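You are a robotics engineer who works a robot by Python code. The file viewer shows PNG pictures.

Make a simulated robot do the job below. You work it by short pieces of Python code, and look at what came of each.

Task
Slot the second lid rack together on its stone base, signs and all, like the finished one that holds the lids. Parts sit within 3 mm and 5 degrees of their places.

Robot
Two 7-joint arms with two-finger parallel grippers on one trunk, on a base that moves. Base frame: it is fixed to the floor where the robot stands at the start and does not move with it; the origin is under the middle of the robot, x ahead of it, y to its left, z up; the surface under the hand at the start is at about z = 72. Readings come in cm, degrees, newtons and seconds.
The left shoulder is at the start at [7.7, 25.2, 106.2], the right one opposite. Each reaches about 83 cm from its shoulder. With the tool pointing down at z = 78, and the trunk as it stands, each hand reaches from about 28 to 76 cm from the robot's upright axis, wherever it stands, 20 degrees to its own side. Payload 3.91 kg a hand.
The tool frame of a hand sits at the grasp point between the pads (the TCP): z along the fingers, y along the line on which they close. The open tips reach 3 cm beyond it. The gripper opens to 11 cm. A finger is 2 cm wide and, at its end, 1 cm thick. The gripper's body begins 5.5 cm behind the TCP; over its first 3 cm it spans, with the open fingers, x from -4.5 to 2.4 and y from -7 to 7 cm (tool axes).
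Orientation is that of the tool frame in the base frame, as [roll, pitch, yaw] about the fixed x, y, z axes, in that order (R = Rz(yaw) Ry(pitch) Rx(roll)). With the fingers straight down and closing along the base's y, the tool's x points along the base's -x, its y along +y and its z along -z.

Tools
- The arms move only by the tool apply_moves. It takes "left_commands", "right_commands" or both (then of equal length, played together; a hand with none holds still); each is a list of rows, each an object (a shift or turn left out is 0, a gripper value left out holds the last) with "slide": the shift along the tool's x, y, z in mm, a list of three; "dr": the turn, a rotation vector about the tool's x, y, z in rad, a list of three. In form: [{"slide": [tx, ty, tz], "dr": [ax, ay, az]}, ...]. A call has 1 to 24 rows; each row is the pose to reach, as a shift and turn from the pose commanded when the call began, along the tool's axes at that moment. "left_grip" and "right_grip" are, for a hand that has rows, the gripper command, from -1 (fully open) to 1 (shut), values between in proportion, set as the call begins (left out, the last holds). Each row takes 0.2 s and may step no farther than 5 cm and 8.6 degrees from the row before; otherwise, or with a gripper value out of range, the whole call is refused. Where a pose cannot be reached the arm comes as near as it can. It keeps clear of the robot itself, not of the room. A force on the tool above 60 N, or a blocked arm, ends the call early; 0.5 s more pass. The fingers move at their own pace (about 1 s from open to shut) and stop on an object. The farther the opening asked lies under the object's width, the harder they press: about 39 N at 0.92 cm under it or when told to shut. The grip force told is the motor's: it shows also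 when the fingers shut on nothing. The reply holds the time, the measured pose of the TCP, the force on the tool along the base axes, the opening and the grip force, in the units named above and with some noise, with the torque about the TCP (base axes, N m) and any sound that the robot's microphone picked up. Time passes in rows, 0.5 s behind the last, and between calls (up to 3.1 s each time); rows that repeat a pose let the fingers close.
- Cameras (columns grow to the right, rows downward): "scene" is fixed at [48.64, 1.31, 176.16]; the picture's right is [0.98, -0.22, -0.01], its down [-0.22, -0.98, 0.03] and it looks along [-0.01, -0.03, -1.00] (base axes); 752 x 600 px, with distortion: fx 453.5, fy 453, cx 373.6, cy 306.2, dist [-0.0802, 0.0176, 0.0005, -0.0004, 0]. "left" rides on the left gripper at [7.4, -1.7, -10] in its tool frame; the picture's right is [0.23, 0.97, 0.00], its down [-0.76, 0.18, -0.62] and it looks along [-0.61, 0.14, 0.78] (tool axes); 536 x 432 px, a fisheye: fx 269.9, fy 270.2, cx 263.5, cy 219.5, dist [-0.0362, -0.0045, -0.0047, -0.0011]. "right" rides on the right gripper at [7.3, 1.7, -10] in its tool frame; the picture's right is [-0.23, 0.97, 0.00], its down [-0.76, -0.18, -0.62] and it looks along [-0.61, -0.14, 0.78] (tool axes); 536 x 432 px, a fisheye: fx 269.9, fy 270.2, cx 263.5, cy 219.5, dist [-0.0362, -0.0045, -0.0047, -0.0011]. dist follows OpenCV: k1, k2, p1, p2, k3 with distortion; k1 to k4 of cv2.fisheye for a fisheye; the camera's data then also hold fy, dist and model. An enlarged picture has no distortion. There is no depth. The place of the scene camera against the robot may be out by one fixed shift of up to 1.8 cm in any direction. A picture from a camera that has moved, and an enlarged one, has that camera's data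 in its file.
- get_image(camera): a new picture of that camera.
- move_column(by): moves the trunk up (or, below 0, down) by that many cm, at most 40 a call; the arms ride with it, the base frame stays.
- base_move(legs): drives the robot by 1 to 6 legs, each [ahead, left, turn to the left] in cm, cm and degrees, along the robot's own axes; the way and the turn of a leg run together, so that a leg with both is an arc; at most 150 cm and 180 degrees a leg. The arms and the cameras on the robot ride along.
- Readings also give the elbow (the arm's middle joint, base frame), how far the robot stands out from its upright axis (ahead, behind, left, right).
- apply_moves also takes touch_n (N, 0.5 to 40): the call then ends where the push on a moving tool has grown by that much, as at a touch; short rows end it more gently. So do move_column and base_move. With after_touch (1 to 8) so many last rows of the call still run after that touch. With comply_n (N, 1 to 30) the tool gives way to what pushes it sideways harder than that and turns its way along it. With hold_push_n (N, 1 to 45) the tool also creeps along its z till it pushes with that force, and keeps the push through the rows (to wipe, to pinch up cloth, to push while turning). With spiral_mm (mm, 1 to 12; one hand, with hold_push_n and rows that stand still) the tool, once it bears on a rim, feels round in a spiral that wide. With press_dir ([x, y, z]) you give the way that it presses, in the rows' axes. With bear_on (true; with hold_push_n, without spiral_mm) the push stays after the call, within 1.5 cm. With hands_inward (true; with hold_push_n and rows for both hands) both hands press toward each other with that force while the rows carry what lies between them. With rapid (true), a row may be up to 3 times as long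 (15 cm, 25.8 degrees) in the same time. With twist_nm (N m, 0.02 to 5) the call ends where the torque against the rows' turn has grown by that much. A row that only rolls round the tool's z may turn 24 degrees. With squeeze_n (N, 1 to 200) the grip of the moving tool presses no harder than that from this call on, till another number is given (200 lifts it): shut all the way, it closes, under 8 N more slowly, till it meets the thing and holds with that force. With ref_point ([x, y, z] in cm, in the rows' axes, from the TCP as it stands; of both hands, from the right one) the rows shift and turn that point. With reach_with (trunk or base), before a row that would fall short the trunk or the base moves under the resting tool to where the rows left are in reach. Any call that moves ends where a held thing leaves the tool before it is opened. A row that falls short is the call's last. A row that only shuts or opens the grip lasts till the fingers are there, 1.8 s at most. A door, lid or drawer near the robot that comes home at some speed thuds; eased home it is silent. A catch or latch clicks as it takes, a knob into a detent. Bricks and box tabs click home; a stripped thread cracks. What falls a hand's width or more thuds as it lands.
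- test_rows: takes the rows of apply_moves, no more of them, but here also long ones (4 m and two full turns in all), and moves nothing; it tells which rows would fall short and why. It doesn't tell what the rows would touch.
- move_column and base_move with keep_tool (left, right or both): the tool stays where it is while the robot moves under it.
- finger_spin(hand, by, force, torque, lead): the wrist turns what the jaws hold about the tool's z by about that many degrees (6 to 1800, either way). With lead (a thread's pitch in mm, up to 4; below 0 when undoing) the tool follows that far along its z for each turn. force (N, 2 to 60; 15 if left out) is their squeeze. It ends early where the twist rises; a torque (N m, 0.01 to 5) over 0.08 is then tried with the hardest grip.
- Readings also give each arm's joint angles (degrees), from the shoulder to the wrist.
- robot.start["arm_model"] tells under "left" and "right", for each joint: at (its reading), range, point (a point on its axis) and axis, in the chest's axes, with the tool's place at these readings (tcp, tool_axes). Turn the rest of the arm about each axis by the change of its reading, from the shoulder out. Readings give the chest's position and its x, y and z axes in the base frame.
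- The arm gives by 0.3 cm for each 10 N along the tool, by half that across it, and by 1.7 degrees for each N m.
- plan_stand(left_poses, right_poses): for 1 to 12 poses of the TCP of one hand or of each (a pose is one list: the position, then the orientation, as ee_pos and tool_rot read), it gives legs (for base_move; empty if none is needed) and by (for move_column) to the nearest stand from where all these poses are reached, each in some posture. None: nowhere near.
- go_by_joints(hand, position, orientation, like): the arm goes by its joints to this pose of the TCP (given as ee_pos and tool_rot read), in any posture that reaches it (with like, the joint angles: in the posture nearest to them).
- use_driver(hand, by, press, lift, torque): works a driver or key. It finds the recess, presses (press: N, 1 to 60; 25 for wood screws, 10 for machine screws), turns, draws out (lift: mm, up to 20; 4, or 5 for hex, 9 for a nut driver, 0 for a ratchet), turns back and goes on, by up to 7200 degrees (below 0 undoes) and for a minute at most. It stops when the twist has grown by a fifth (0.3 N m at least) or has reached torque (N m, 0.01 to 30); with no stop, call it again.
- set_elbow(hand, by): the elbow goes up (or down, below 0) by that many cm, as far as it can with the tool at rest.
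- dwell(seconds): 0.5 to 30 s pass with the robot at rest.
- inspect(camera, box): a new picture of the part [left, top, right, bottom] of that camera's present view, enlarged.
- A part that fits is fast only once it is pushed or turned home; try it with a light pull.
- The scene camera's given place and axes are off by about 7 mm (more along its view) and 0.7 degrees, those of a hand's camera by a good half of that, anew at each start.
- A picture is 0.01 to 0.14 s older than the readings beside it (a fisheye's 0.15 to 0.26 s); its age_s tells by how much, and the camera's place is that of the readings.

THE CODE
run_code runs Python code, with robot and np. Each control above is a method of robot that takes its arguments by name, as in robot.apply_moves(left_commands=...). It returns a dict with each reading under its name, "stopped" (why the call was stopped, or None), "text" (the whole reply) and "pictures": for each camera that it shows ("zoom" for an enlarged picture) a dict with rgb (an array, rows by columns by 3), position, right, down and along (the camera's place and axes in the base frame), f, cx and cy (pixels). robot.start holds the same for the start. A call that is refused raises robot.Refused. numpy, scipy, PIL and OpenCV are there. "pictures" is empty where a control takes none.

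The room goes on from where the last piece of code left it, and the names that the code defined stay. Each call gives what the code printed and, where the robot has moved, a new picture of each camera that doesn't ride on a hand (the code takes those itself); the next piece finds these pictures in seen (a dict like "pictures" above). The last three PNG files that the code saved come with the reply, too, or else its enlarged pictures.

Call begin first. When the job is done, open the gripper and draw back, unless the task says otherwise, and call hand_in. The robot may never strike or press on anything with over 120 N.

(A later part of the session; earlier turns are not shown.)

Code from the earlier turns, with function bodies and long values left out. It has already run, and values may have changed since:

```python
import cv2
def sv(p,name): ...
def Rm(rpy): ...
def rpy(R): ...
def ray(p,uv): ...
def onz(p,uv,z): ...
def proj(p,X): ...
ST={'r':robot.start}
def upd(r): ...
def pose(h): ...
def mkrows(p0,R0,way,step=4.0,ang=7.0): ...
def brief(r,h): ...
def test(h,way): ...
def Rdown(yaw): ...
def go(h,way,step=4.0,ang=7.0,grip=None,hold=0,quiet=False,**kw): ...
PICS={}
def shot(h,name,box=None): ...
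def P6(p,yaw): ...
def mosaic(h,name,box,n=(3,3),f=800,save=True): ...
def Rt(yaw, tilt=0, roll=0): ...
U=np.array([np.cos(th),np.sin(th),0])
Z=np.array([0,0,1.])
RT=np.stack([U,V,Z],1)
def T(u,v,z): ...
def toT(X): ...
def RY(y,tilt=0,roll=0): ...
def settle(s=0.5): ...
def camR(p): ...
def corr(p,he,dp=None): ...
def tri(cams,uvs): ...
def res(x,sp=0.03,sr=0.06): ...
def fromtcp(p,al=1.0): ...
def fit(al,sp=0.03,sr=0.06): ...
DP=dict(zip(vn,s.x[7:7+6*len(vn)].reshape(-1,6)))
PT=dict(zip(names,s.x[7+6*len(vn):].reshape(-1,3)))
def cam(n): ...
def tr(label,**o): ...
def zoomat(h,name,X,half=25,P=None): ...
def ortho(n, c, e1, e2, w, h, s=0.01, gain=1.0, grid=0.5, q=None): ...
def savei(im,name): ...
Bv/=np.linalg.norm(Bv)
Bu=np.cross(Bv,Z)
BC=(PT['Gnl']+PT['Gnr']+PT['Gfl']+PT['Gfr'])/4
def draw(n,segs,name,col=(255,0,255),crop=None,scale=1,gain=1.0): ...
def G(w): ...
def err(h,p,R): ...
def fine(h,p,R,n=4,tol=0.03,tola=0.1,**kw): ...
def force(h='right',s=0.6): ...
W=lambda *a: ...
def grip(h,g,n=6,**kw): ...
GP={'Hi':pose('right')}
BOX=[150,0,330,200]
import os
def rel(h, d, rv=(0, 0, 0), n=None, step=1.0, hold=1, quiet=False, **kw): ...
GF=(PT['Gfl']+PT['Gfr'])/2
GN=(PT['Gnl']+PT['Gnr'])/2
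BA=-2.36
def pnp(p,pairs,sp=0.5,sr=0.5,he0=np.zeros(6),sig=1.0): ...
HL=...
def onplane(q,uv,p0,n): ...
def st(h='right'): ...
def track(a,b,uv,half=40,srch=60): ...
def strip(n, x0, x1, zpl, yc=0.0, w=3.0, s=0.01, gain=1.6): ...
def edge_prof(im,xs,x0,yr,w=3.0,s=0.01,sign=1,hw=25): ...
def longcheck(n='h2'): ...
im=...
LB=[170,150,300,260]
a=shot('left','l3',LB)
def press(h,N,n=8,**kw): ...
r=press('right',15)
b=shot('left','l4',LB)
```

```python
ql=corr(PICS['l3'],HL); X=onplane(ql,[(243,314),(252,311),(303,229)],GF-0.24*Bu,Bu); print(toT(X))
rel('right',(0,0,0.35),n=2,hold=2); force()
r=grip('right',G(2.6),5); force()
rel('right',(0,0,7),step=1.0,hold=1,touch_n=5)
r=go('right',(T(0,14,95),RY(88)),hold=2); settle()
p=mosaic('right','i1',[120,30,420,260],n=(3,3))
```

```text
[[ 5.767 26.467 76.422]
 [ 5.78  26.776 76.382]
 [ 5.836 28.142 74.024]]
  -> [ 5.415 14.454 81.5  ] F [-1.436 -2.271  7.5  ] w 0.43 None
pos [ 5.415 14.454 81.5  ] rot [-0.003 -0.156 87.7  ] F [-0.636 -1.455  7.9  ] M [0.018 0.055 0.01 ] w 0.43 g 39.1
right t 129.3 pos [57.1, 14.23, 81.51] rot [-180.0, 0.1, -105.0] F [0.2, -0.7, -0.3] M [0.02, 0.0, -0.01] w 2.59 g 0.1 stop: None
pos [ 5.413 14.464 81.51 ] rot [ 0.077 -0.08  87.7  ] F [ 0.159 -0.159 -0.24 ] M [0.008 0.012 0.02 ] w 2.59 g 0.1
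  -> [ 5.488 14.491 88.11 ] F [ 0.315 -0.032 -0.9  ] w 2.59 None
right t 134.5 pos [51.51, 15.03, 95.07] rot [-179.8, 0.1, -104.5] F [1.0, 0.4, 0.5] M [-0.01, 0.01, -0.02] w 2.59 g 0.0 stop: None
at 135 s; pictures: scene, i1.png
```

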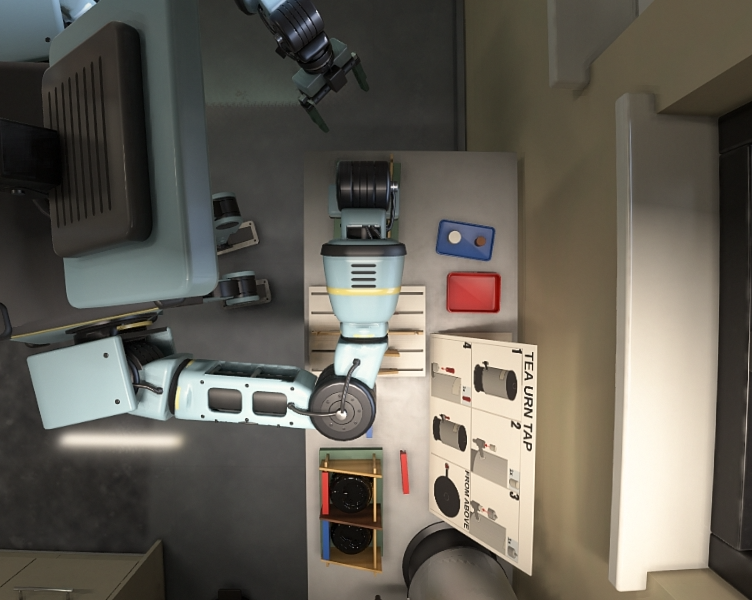

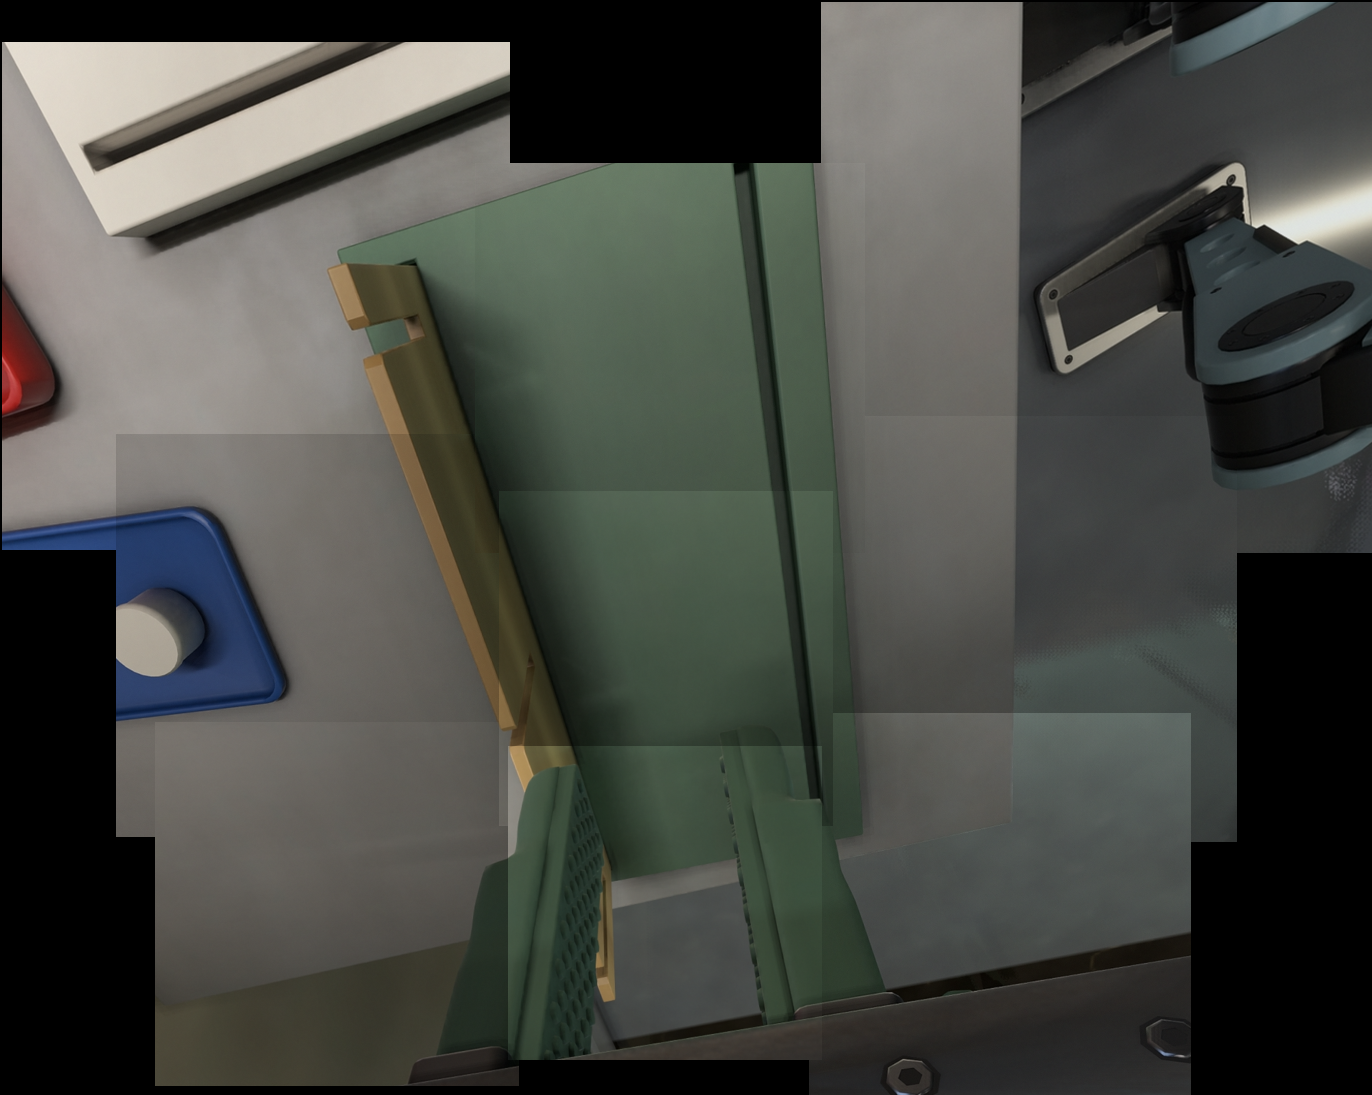

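```python
r=go('right',[(T(-1,2,95),RY(45)),(T(-1.55,-8.98,93),RY(0))],hold=1,grip=G(2.2))
r=go('right',(T(-1.55,-8.98,84),RY(0)),step=1.5,hold=2,touch_n=4); force()
def topcheck(n,ztop,x0=-2,x1=12,boxes=([195,0,305,200],(1,4))):
    mosaic('right',n,boxes[0],n=boxes[1],f=1300,save=False)
    return strip(n,x0,x1,ztop,gain=1.1)
savei(topcheck('j1',78.78),'o1')
```

```text
right t 138.3 pos [45.13, -7.14, 92.9] rot [179.7, -0.2, 167.1] F [0.0, 0.3, 0.8] M [0.03, 0.0, -0.02] w 2.21 g 0.1 stop: None
right t 142.4 pos [45.28, -7.23, 84.05] rot [-179.6, -0.1, 167.3] F [0.1, 0.3, 0.2] M [0.0, -0.05, 0.04] w 2.21 g 0.1 stop: None
pos [-1.42  -9.074 84.06 ] rot [-0.4  0.1  0. ] F [ 0.296 -0.313  0.09 ] M [0.029 0.007 0.01 ] w 2.21 g 0.0
at 143 s; pictures: scene, o1.png
```

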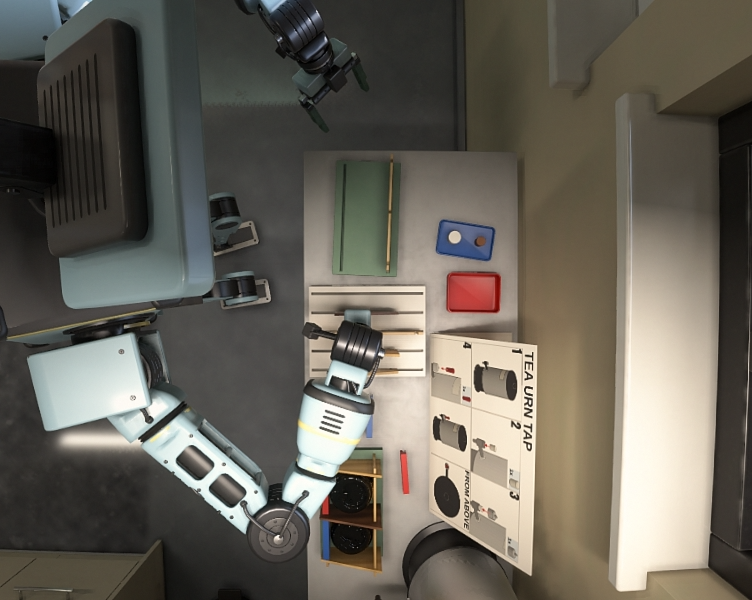

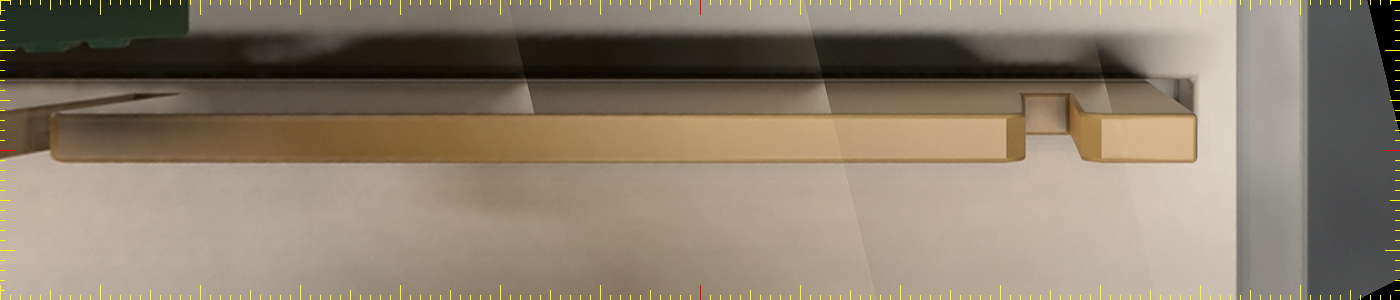

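```python
rel('right',(-0.05,0.11,0),(0.15,0,0),n=2,hold=1)
rel('right',(0,0,-5.1),step=0.7,hold=2,touch_n=4); force()
im1=topcheck('j2',78.78)
r=grip('right',G(1.0),3); r=grip('right',1); force(); GP['Lo']=pose('right')
a=shot('right','g0',BOX)
rel('right',(0,0,0.7),step=0.2,hold=1,touch_n=8); force(s=2)
b=shot('right','g1',BOX)
savei(np.hstack([a['rgb'],b['rgb']]),'o2'); savei(im1,'o1'); os.remove('g0.png'); os.remove('g1.png')
```

```text
-> [-1.448 -8.947 84.08 ] F [ 0.403 -0.422  0.4  ] w 2.21 None
  -> [-1.492 -8.844 78.95 ] F [-0.022  0.098  0.   ] w 2.21 None
pos [-1.49  -8.854 78.96 ] rot [-0.4  0.1  0. ] F [ 0.146 -0.1   -0.28 ] M [ 0.002 -0.01   0.01 ] w 2.21 g 0.0
right t 147.9 pos [45.26, -7.04, 79.0] rot [-179.6, -0.1, 167.3] F [0.6, 0.7, -0.5] M [0.04, 0.02, 0.02] w 1.04 g 0.2 stop: None
right t 149.5 pos [45.25, -7.08, 78.99] rot [-179.4, -0.1, 167.2] F [-1.1, -2.0, -0.3] M [-0.07, 0.01, 0.05] w 0.41 g 39.3 stop: None
pos [-1.463 -8.93  78.99 ] rot [-0.6    0.101 -0.099] F [-0.037 -1.884  0.15 ] M [-0.063  0.006  0.05 ] w 0.41 g 39.4
  -> [-1.514 -8.972 79.66 ] F [-0.284 -2.832 -1.5  ] w 0.41 None
pos [-1.495 -8.968 79.68 ] rot [-0.7    0.101 -0.099] F [-0.547 -2.532 -0.89 ] M [-0.136  0.01   0.02 ] w 0.41 g 39.1
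at 153 s; pictures: scene, o2.png, o1.png
```

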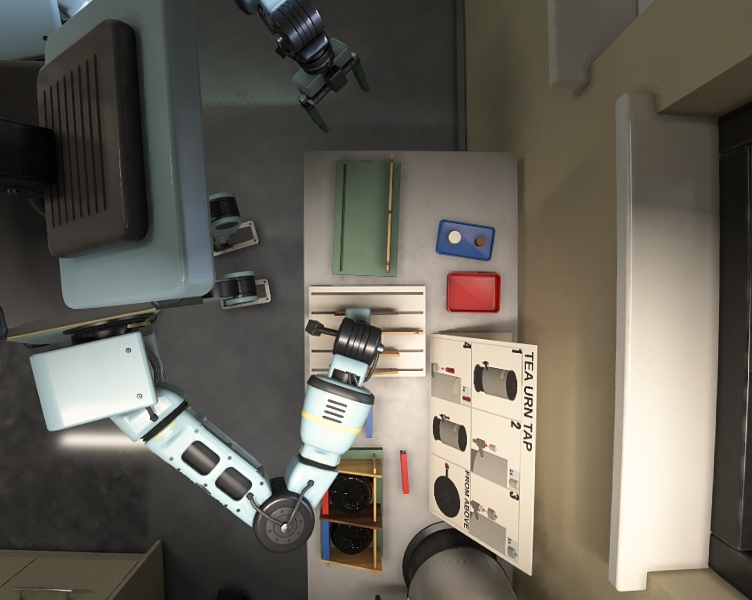

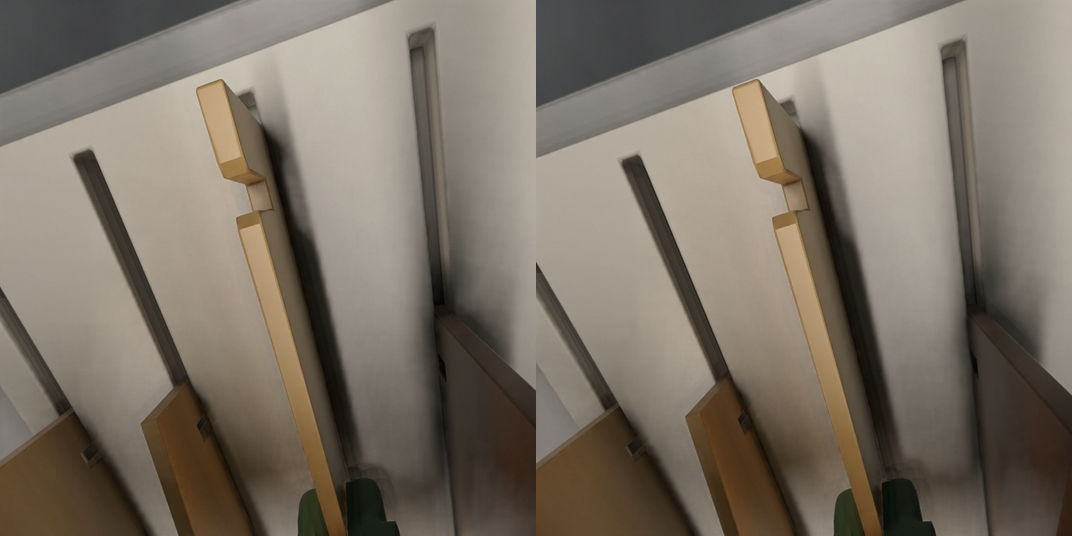

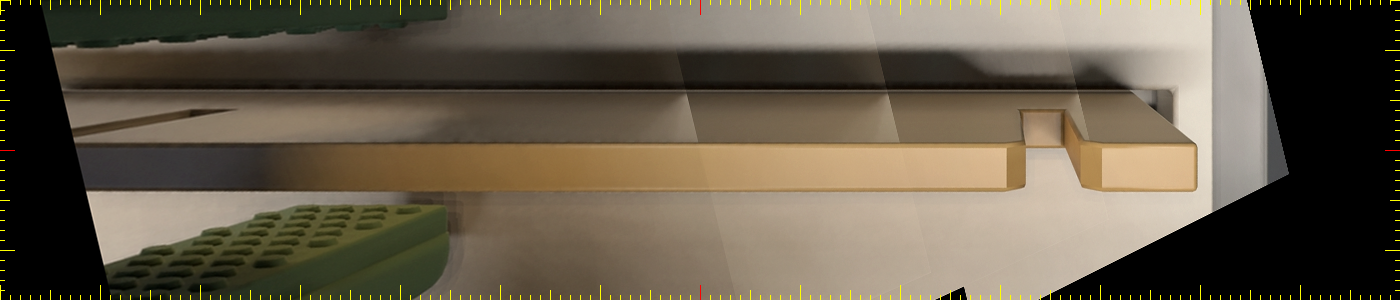

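```python
rel('right',(0,-0.15,0),n=2,hold=1); force()
rel('right',(0,0,2),step=0.4); force()
rel('right',(0,0,11.5),step=1.0); force()
assert ST['r']['right_gripper_width']>0.3
tp=GN-1.93*Bv; tp[2]=93.2
r=go('right',[(T(-5,4,93.2),RY(40)),(tp,RY(90+BA))],step=2.5,ang=5,hold=1)
tp[2]=82.2
r=go('right',(tp,RY(90+BA)),step=1.5,hold=2,touch_n=4); force()
im=longcheck(); savei(im,'o1')
p=shot('left','l2',[100,90,300,260])
```

```text
-> [-1.371 -9.063 79.72 ] F [-0.142  0.173 -0.6  ] w 0.41 None
pos [-1.379 -9.075 79.71 ] rot [-0.2  0.2  0. ] F [ 0.007  0.514 -0.33 ] M [0.037 0.019 0.02 ] w 0.41 g 39.0
  -> [-1.532 -9.079 81.6  ] F [ 0.412 -0.01  -0.4  ] w 0.41 None
pos [-1.529 -9.089 81.6  ] rot [-0.3    0.2   -0.099] F [-0.224 -0.327 -0.81 ] M [0.017 0.014 0.05 ] w 0.41 g 39.5
  -> [-1.602 -9.177 93.05 ] F [ 0.164 -0.271 -0.9  ] w 0.41 None
pos [-1.604 -9.167 93.07 ] rot [-0.3    0.2   -0.099] F [-0.231  0.204 -0.71 ] M [-0.007  0.029 -0.01 ] w 0.41 g 38.2
right t 164.6 pos [47.08, 16.69, 93.39] rot [-179.8, 0.3, -105.0] F [0.4, 0.1, -0.8] M [0.0, -0.03, 0.0] w 0.41 g 38.9 stop: None
right t 169.7 pos [47.04, 16.82, 82.06] rot [-179.8, -0.5, -105.1] F [-0.1, -1.3, -0.7] M [0.02, 0.03, -0.01] w 0.41 g 39.0 stop: None
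pos [-4.961 14.781 82.1  ] rot [-0.542  0.246 87.6  ] F [-0.192  0.172 -0.59 ] M [-0.007  0.029 -0.02 ] w 0.41 g 39.0
groove edge y [0.289 0.289 0.289 0.287 0.288 0.288 0.287 0.293 0.293 0.295 0.291] fit at x=10,0: [0.293 0.288] deg 0.029729178207090482
at 170 s; pictures: scene, o1.png, l2.png
```

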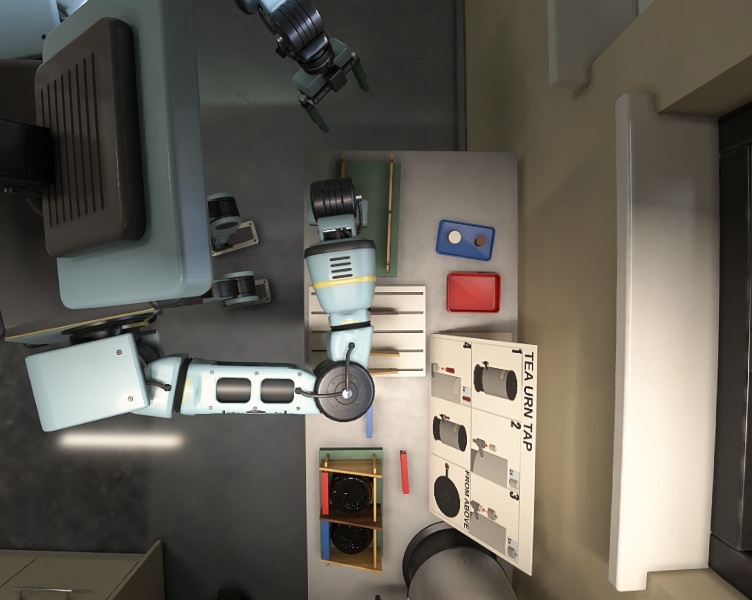

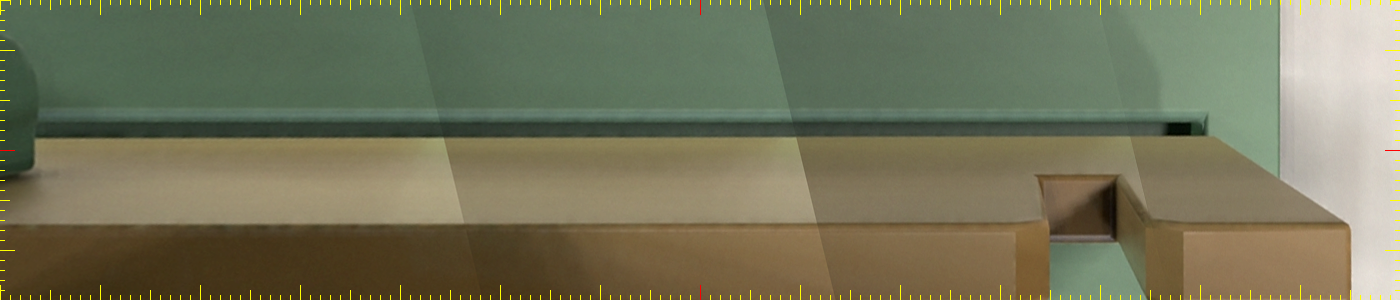

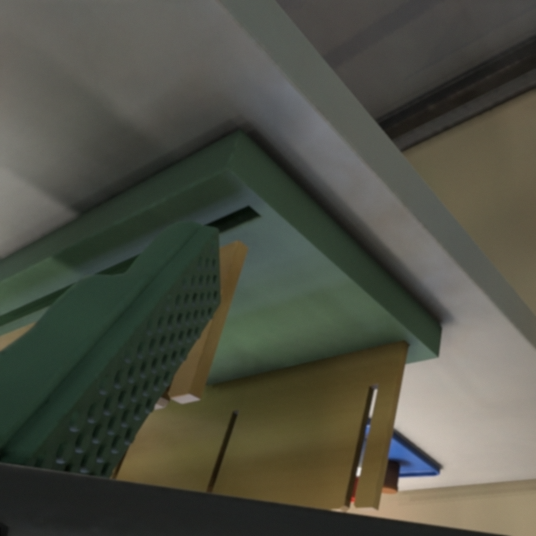

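```python
rel('right',(0,0,-1.3),(0.3,0,0),step=0.3,hold=2,touch_n=3); force()
im=longcheck(); savei(im,'o1')
p=shot('left','l2',[140,110,230,200])
```

```text
-> [-4.913 14.659 80.76 ] F [-0.227 -0.359 -0.5  ] w 0.41 None
pos [-4.901 14.651 80.78 ] rot [-0.16  -0.153 87.5  ] F [-0.08   0.126 -0.52 ] M [-0.011 -0.043  0.   ] w 0.41 g 39.3
groove edge y [0.472 0.468 0.462 0.458 0.46  0.455 0.451 0.457 0.453 0.449 0.451] fit at x=10,0: [0.447 0.467] deg -0.11461792175907047
at 172 s; pictures: scene, o1.png, l2.png
```

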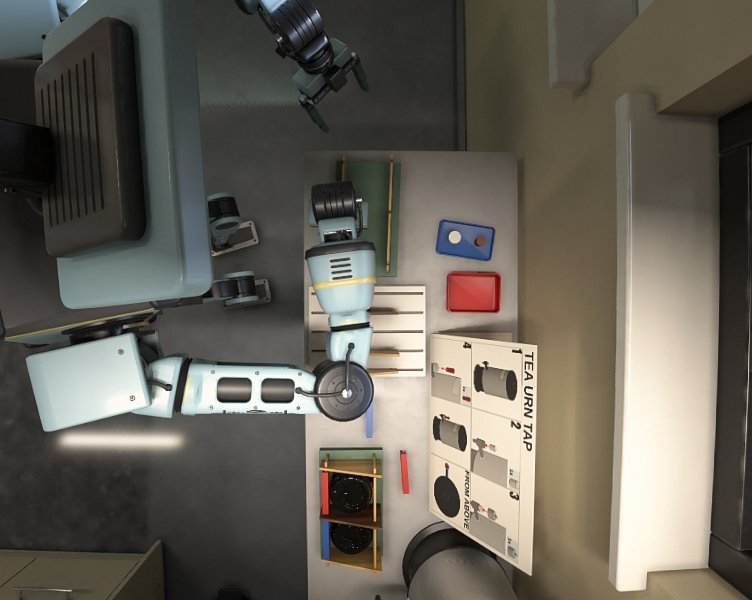

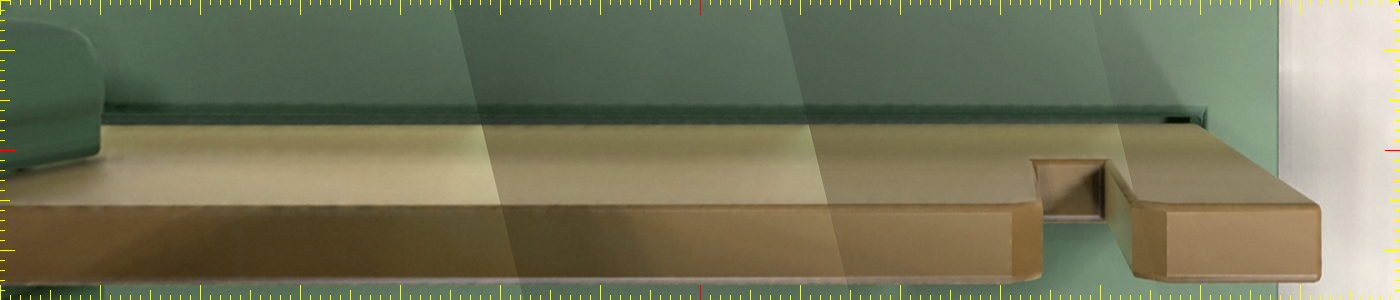

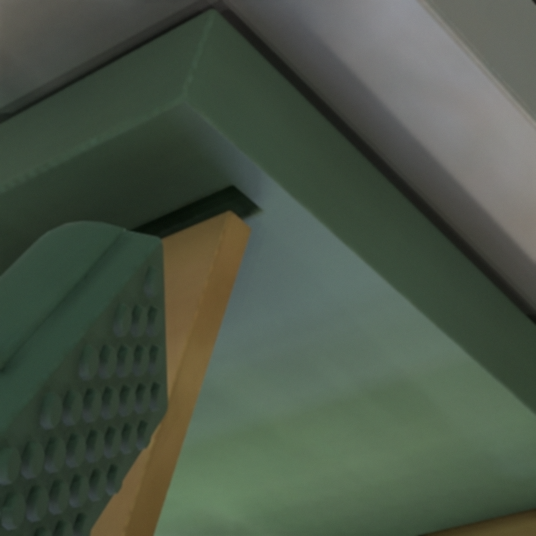

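```python
r=rel('right',(0,0,-2.0),step=0.1,hold=1,touch_n=5); force()
a=shot('left','l3',[140,110,260,230])
r=press('right',12); force()
b=shot('left','l4',[140,110,260,230])
im=longcheck(); savei(im,'o1')
```

```text
-> [-4.953 14.793 79.46 ] F [-1.01   0.387  0.1  ] w 0.41 stopped in row 18 (right hand): the force on the tool changed by as much as was asked; the commanded pose now lies on the row's line, as far along as the tool got
pos [-4.953 14.793 79.46 ] rot [-0.468  0.01  87.6  ] F [ 0.361 -0.103  0.36 ] M [-0.005 -0.022 -0.03 ] w 0.41 g 38.9
  -> [-4.956 14.803 79.46 ] F [-0.85  -2.139 10.5  ] w 0.41 None
pos [-4.956 14.803 79.46 ] rot [-0.548 -0.067 87.6  ] F [-0.613 -2.239 10.87 ] M [-0.038  0.032  0.02 ] w 0.41 g 39.0
groove edge y [0.118 0.419 0.418 0.417 0.409 0.407 0.406 0.405 0.404 0.405 0.402] fit at x=10,0: [0.447 0.33 ] deg 0.6723081934203613
at 179 s; pictures: scene, l3.png, l4.png, o1.png
```

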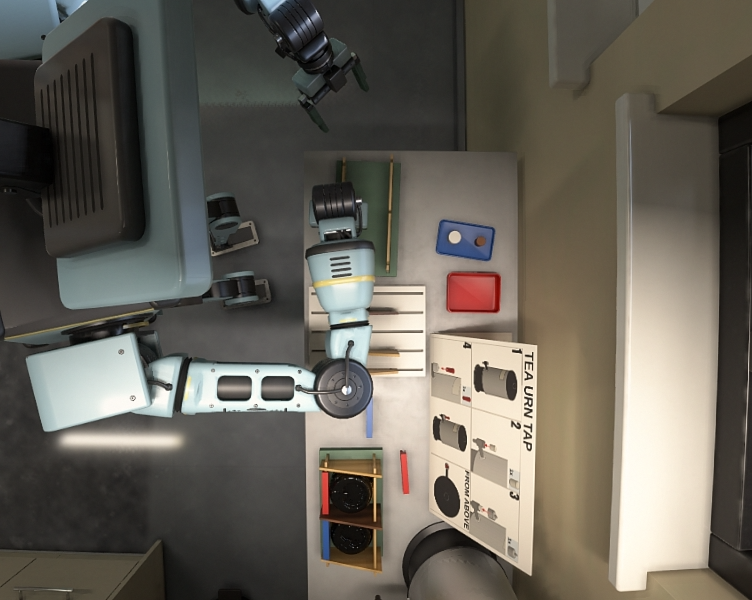

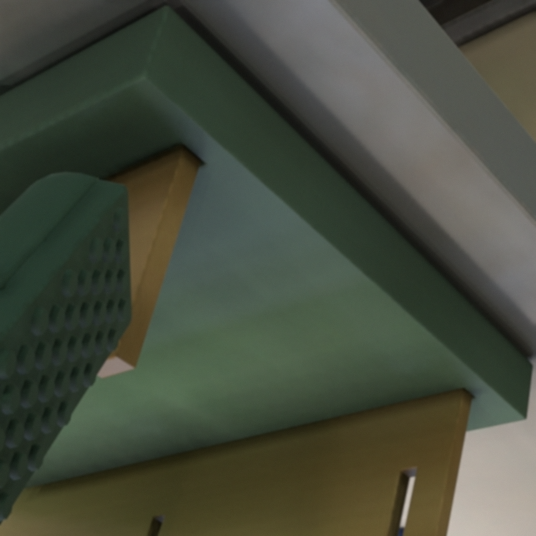

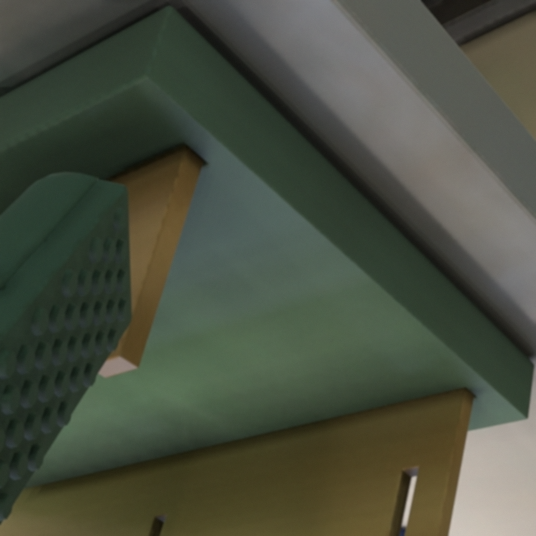

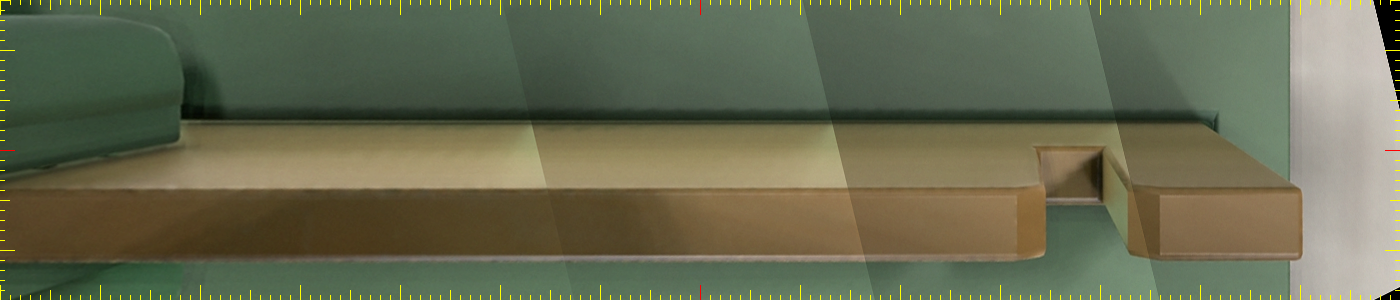

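```python
rel('right',(0,0,0.45),n=2,hold=2); force()
r=grip('right',G(2.6),5); force()
rel('right',(0,0,7),step=1.0,hold=1,touch_n=5)
r=go('right',[(T(-4,14,95),RY(88)),(T(-3,14.5,94),RY(BA))],hold=2,grip=-1); settle()
p=mosaic('right','n1',[110,20,420,250],n=(3,3))
```

```text
-> [-4.956 14.803 79.46 ] F [ 0.405 -1.344  1.2  ] w 0.41 None
pos [-4.956 14.803 79.46 ] rot [-0.468  0.01  87.6  ] F [ 0.151 -0.171  2.37 ] M [-0.031  0.003  0.03 ] w 0.41 g 38.9
right t 182.3 pos [46.94, 16.9, 79.23] rot [-179.8, 0.3, -105.1] F [0.0, -0.1, 0.5] M [0.0, 0.03, -0.02] w 2.6 g 0.0 stop: None
pos [-5.086 14.835 79.24 ] rot [ 0.07  -0.392 87.599] F [0.16  0.016 0.   ] M [0.011 0.043 0.04 ] w 2.6 g 0.1
  -> [-5.009 14.586 86.28 ] F [ 0.261 -0.249 -0.1  ] w 2.6 None
right t 190.1 pos [48.98, 16.41, 93.91] rot [-179.8, -0.2, 164.9] F [0.5, 0.2, -1.0] M [0.01, 0.0, 0.04] w 11.01 g 0.0 stop: None
at 191 s; pictures: scene, n1.png
```

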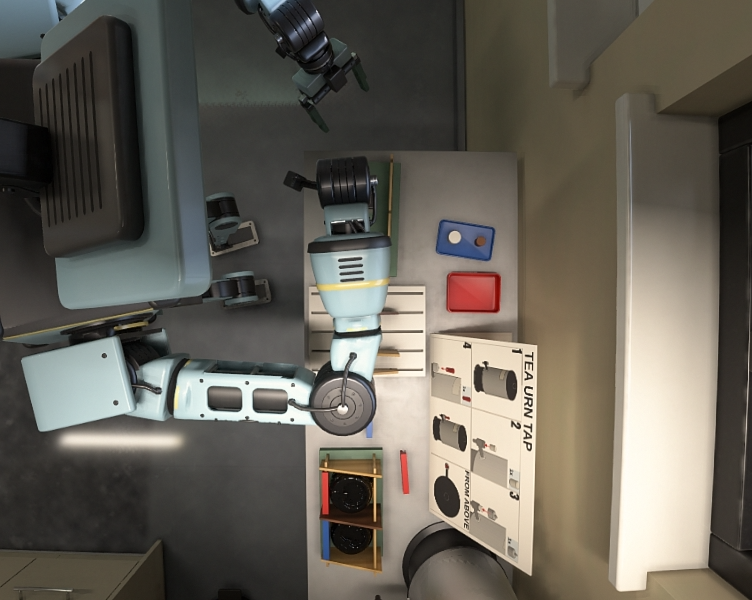

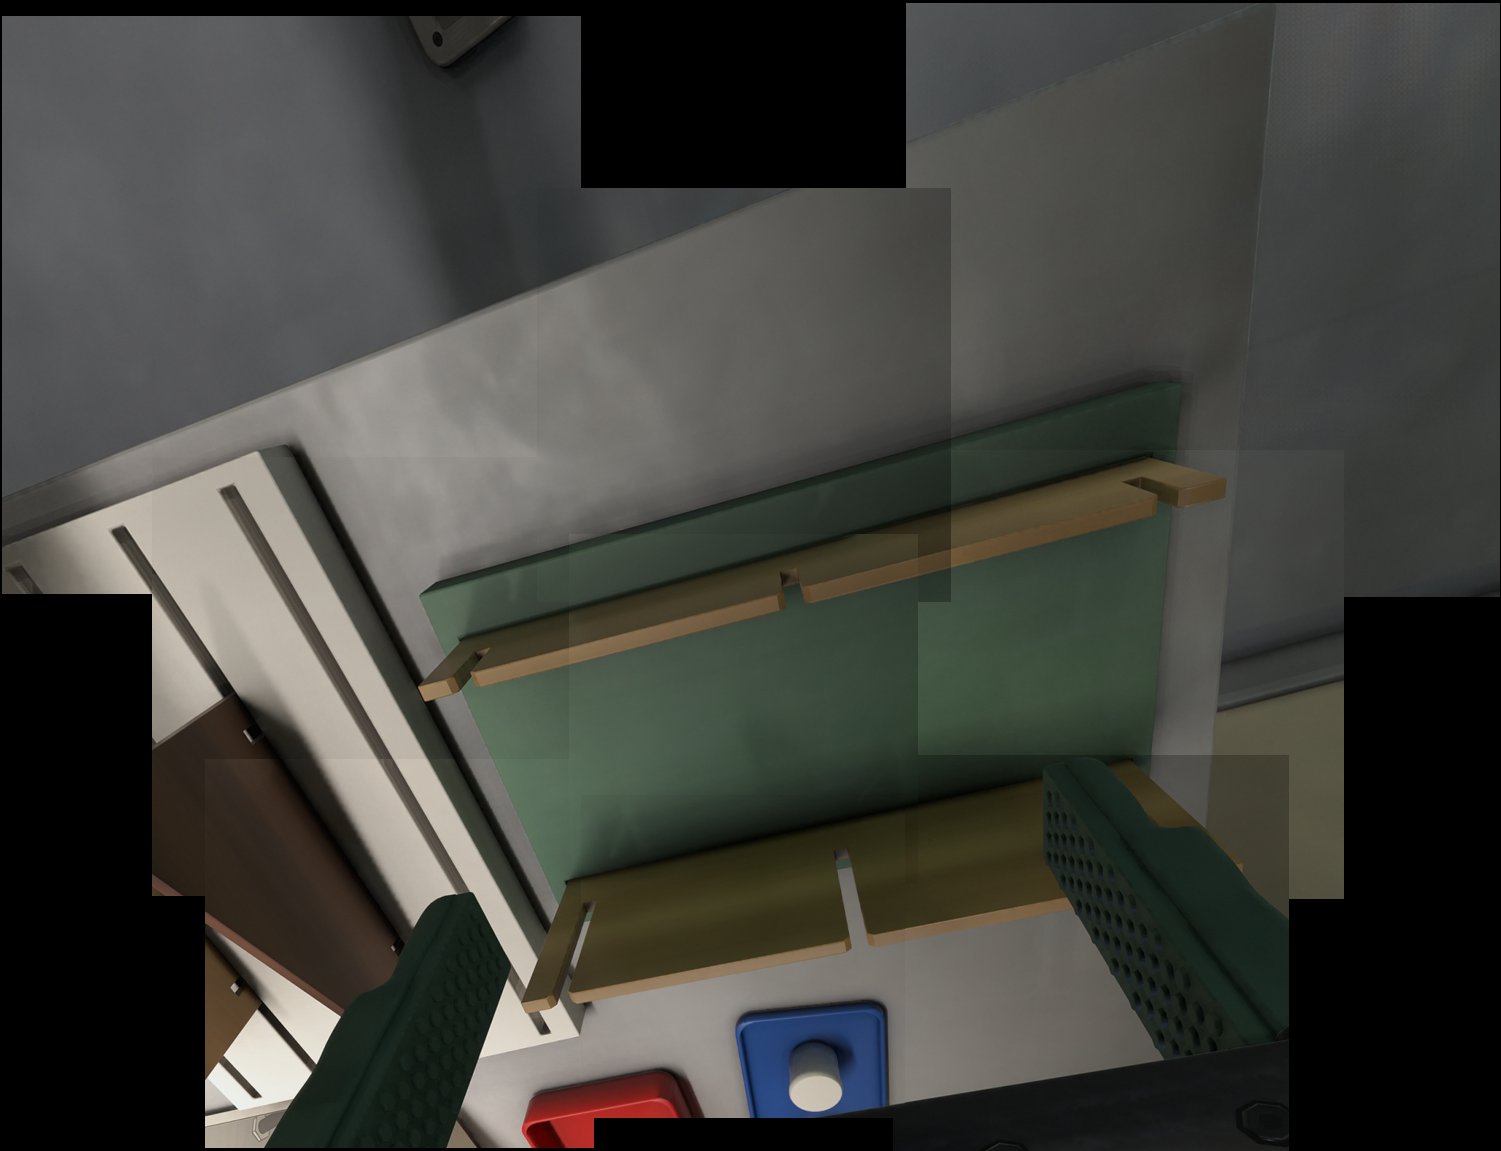

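```python
def toB(X): X=np.array(X)-BC*[1,1,0]; return np.stack([X@Bu,X@Bv,X@Z],-1)
def Bp(a,b,z): return BC*[1,1,0]+a*Bu+b*Bv+z*Z
hn=pnp(cam('n1'),[(PT['Bnr'],(419,594)),(PT['Bnl'],(1182,386)),(PT['Snl'],(258,452)),(PT['Sfl'],(579,1037)),(PT['g4n'],(118,527))],sp=0.06,sr=0.15)
DP['n1']=None
q=corr(cam('n1'),hn)
ims=[ortho(None,Bp(-5.24,0,79.05),Bv,-Bu,26,2.4,0.02,1.5,q=q),ortho(None,Bp(5.24,0,82.87),Bv,-Bu,26,2.4,0.02,1.5,q=q)]
savei(np.vstack(ims),'o1')
ims=[ortho('c7',T(0.45,v,77.5),U,Z,16,10,0.02,1.4) for v in (-17.78,-13.52)]+[ortho('c7',T(0.45,-4.92,77.5),U,Z,16,10,0.02,2)]
savei(np.hstack(ims[1:]),'o2')
```

```text
pnp [ 0.002  0.06   0.019  0.098 -0.076 -0.053] rms 1.0747774094868787
at 191 s; pictures: o1.png, o2.png
```

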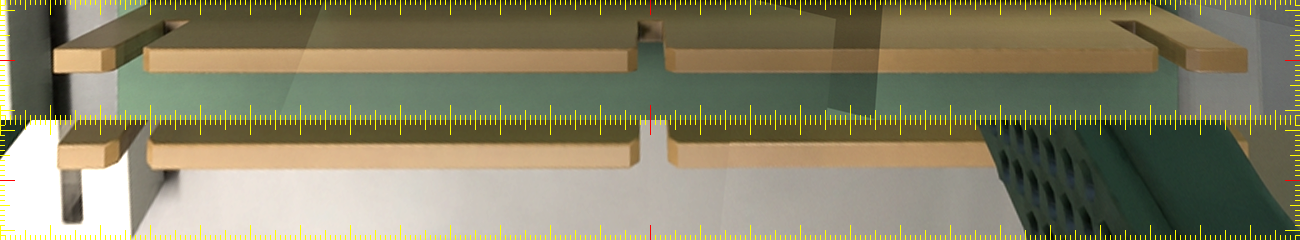

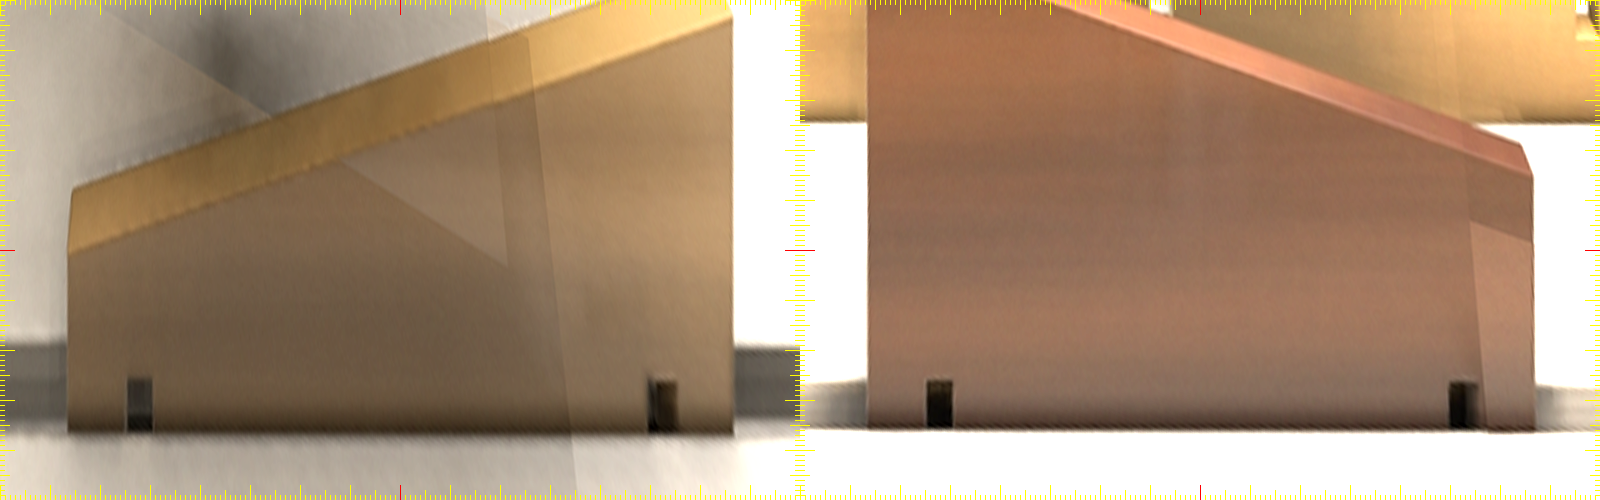

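```python
r=go('right',[(T(0.45,-13.28,93),RY(0))],hold=1,grip=G(2.2))
r=go('right',(T(0.45,-13.28,84.5),RY(0)),step=1.5,hold=2,touch_n=4); force()
def crossview(n,zc,slope):
    # flat view on the sloped top edge: height zc under the TCP, rising by slope along tool -x
    mosaic('right',n,[200,30,310,230],n=(1,3),f=1300,save=False)
    t,R=PICS[n]['tcp']; ex=R[:,0].copy(); ex[2]=0; ex/=np.linalg.norm(ex); ey=np.cross(ex,Z)
    c=t+R[:,2]*((zc-t[2])/R[2,2]); e1=ex-slope*Z
    return ortho(n,c+3*e1,e1,ey,10,3,0.01,1.3)
SL=4.88/13.33
savei(crossview('j1',79.74,SL),'o1')
p=shot('scene','s_base',[315,150,420,290])
```

```text
right t 192.8 pos [46.02, -11.94, 93.1] rot [179.7, 0.0, 167.1] F [0.0, 0.1, 0.1] M [0.02, 0.0, 0.05] w 2.23 g 0.1 stop: None
right t 196.8 pos [46.27, -11.65, 84.48] rot [-179.8, -0.1, 167.4] F [-0.4, -0.3, 0.2] M [0.0, 0.02, 0.01] w 2.23 g 0.0 stop: None
pos [  0.525 -13.156  84.5  ] rot [-0.2  0.1  0.1] F [ 0.138  0.39  -0.16 ] M [0.029 0.007 0.01 ] w 2.23 g 0.1
at 197 s; pictures: scene, o1.png, s_base.png
```

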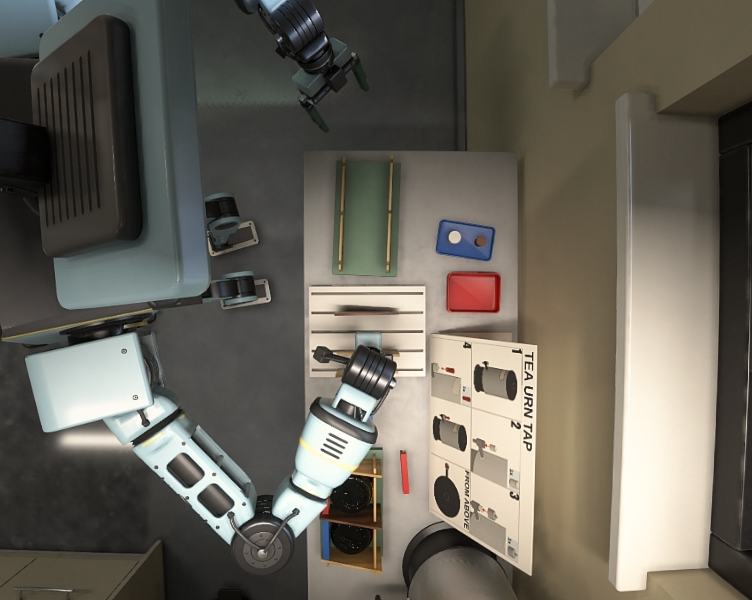

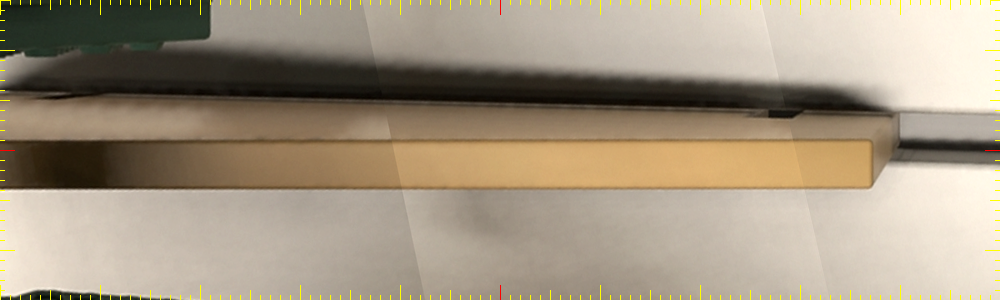

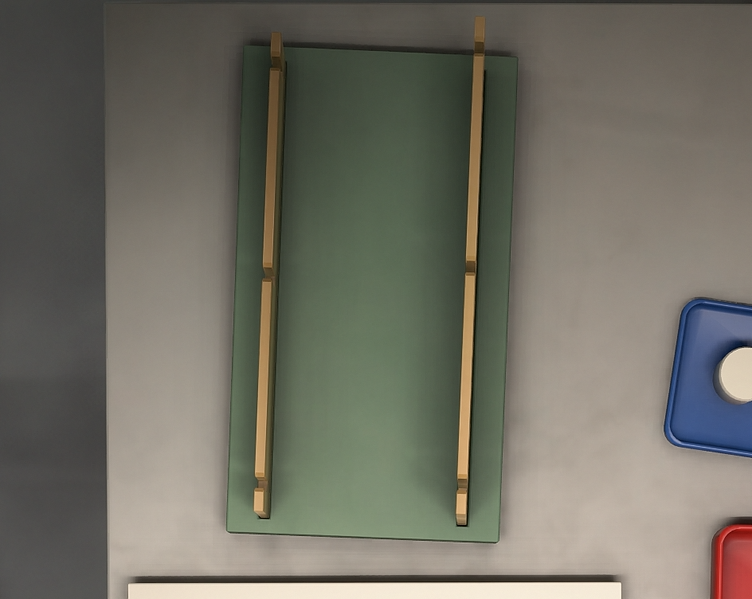

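```python
rel('right',(0,-0.14,-5.2),step=0.7,hold=2,touch_n=4); force()
savei(crossview('j2',79.74,SL),'o1')
```

```text
-> [  0.544 -13.378  79.33 ] F [ 0.469 -0.714 -0.7  ] w 2.23 None
pos [  0.552 -13.366  79.36 ] rot [-0.2  0.1  0.1] F [-0.014 -0.075  0.03 ] M [-0.027 -0.016  0.01 ] w 2.23 g 0.1
at 201 s; pictures: scene, o1.png
```

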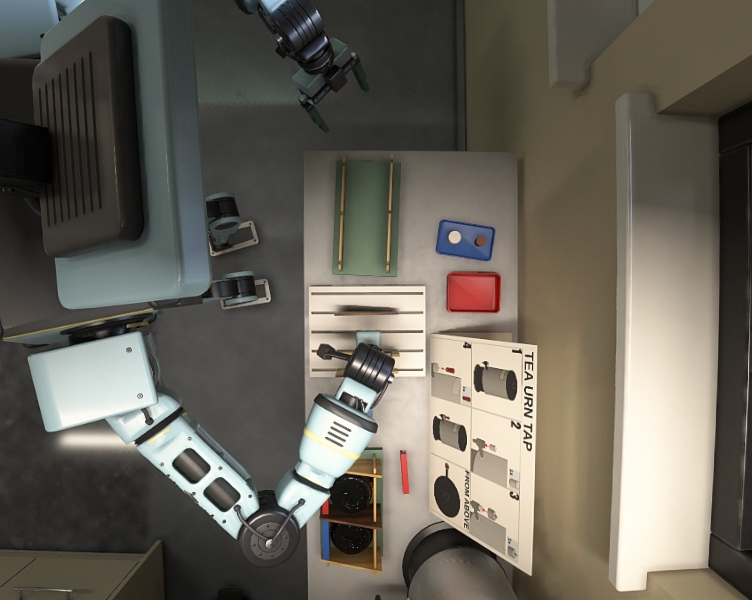

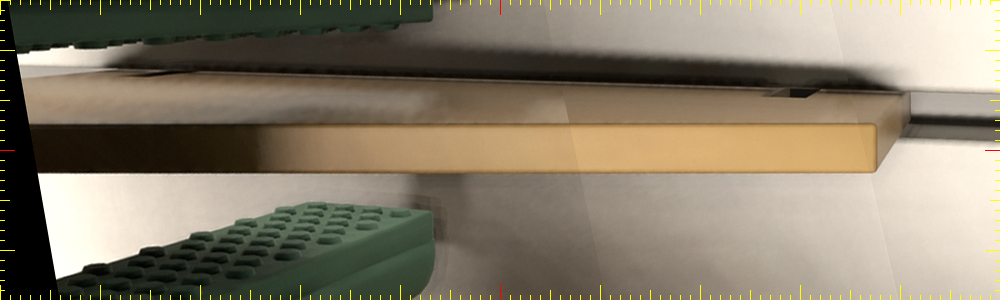

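```python
r=grip('right',G(1.0),3); r=grip('right',1); force(); GP['B']=pose('right')
a=shot('right','g0',BOX)
rel('right',(0,0,0.7),step=0.2,hold=1,touch_n=8); force(s=2)
b=shot('right','g1',BOX)
savei(np.hstack([a['rgb'],b['rgb']]),'o2'); os.remove('g0.png'); os.remove('g1.png')
```

```text
right t 201.6 pos [46.24, -11.84, 79.36] rot [-179.8, -0.1, 167.4] F [0.7, 0.0, -1.4] M [-0.04, 0.01, 0.02] w 1.04 g 0.0 stop: None
right t 203.2 pos [46.24, -11.85, 79.36] rot [-179.8, -0.1, 167.4] F [-0.3, 0.1, 0.9] M [0.01, -0.01, 0.02] w 0.39 g 39.2 stop: None
pos [  0.552 -13.366  79.36 ] rot [-0.2  0.1  0.1] F [ 0.284  0.105 -0.07 ] M [ 0.002 -0.01  -0.01 ] w 0.39 g 38.7
  -> [  0.577 -13.34   79.96 ] F [0.714 0.469 0.   ] w 0.39 None
pos [  0.587 -13.337  79.97 ] rot [-0.2  0.1  0.1] F [-0.215  0.228 -0.26 ] M [-0.01  -0.002  0.   ] w 0.39 g 39.5
at 207 s; pictures: scene, o2.png
```

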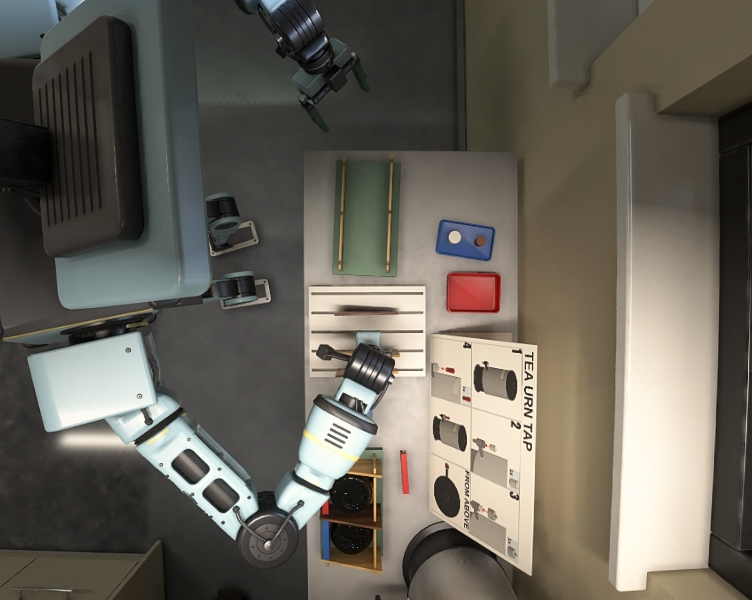

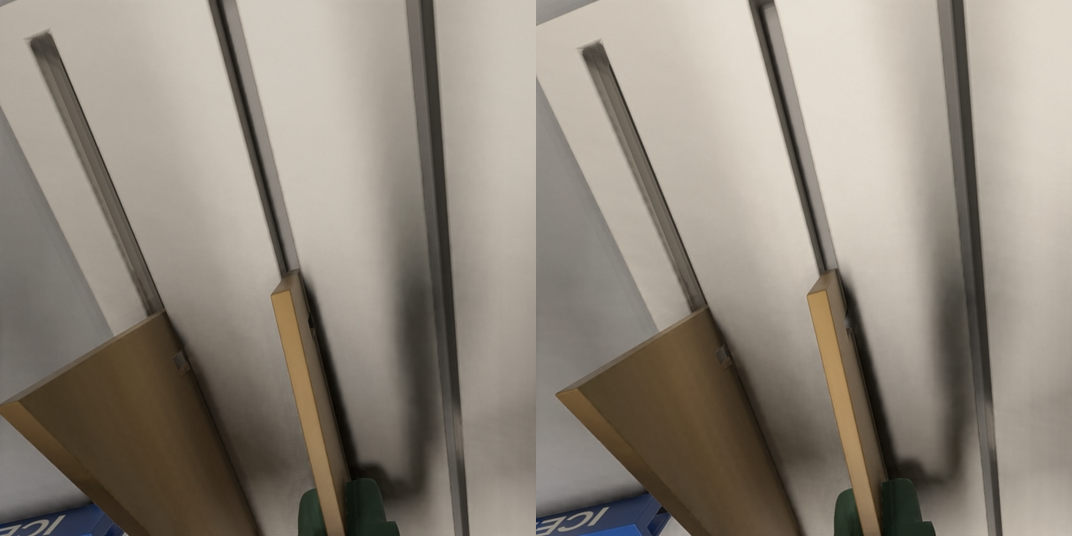

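```python
rel('right',(0,0,2),step=0.4)
rel('right',(0,0,11.7),step=1.2); force()
assert ST['r']['right_gripper_width']>0.3
r=go('right',[(Bp(0.1,-10.39,93.6),RY(BA))],step=2.5,hold=1)
r=go('right',[(Bp(0.1,-10.39,90.8),RY(BA))],step=1,hold=2,touch_n=3); force()
p=mosaic('right','q1',[200,60,330,230],n=(2,2),f=1300)
p=shot('left','l2')
```

```text
-> [  0.474 -13.291  82.03 ] F [ 0.176 -0.78  -1.4  ] w 0.39 None
  -> [  0.36  -13.378  93.74 ] F [0.195 0.044 0.   ] w 0.39 None
pos [  0.37  -13.376  93.72 ] rot [-0.2  0.1  0.1] F [-0.217 -0.264 -0.53 ] M [ 0.004 -0.02   0.02 ] w 0.39 g 39.2
right t 213.4 pos [50.19, 7.35, 93.51] rot [-179.9, 0.2, 165.0] F [0.4, -0.2, -0.3] M [0.0, 0.0, 0.02] w 0.39 g 38.9 stop: None
right t 215.1 pos [49.85, 7.01, 90.88] rot [-179.9, 0.2, 165.0] F [0.3, 0.1, -0.8] M [0.0, -0.01, -0.03] w 0.39 g 39.2 stop: None
pos [-0.085  5.834 90.88 ] rot [-0.102 -0.098 -2.3  ] F [-0.09  -0.328 -0.36 ] M [ 0.012 -0.008 -0.03 ] w 0.39 g 38.8
at 216 s; pictures: scene, q1.png, l2.png
```

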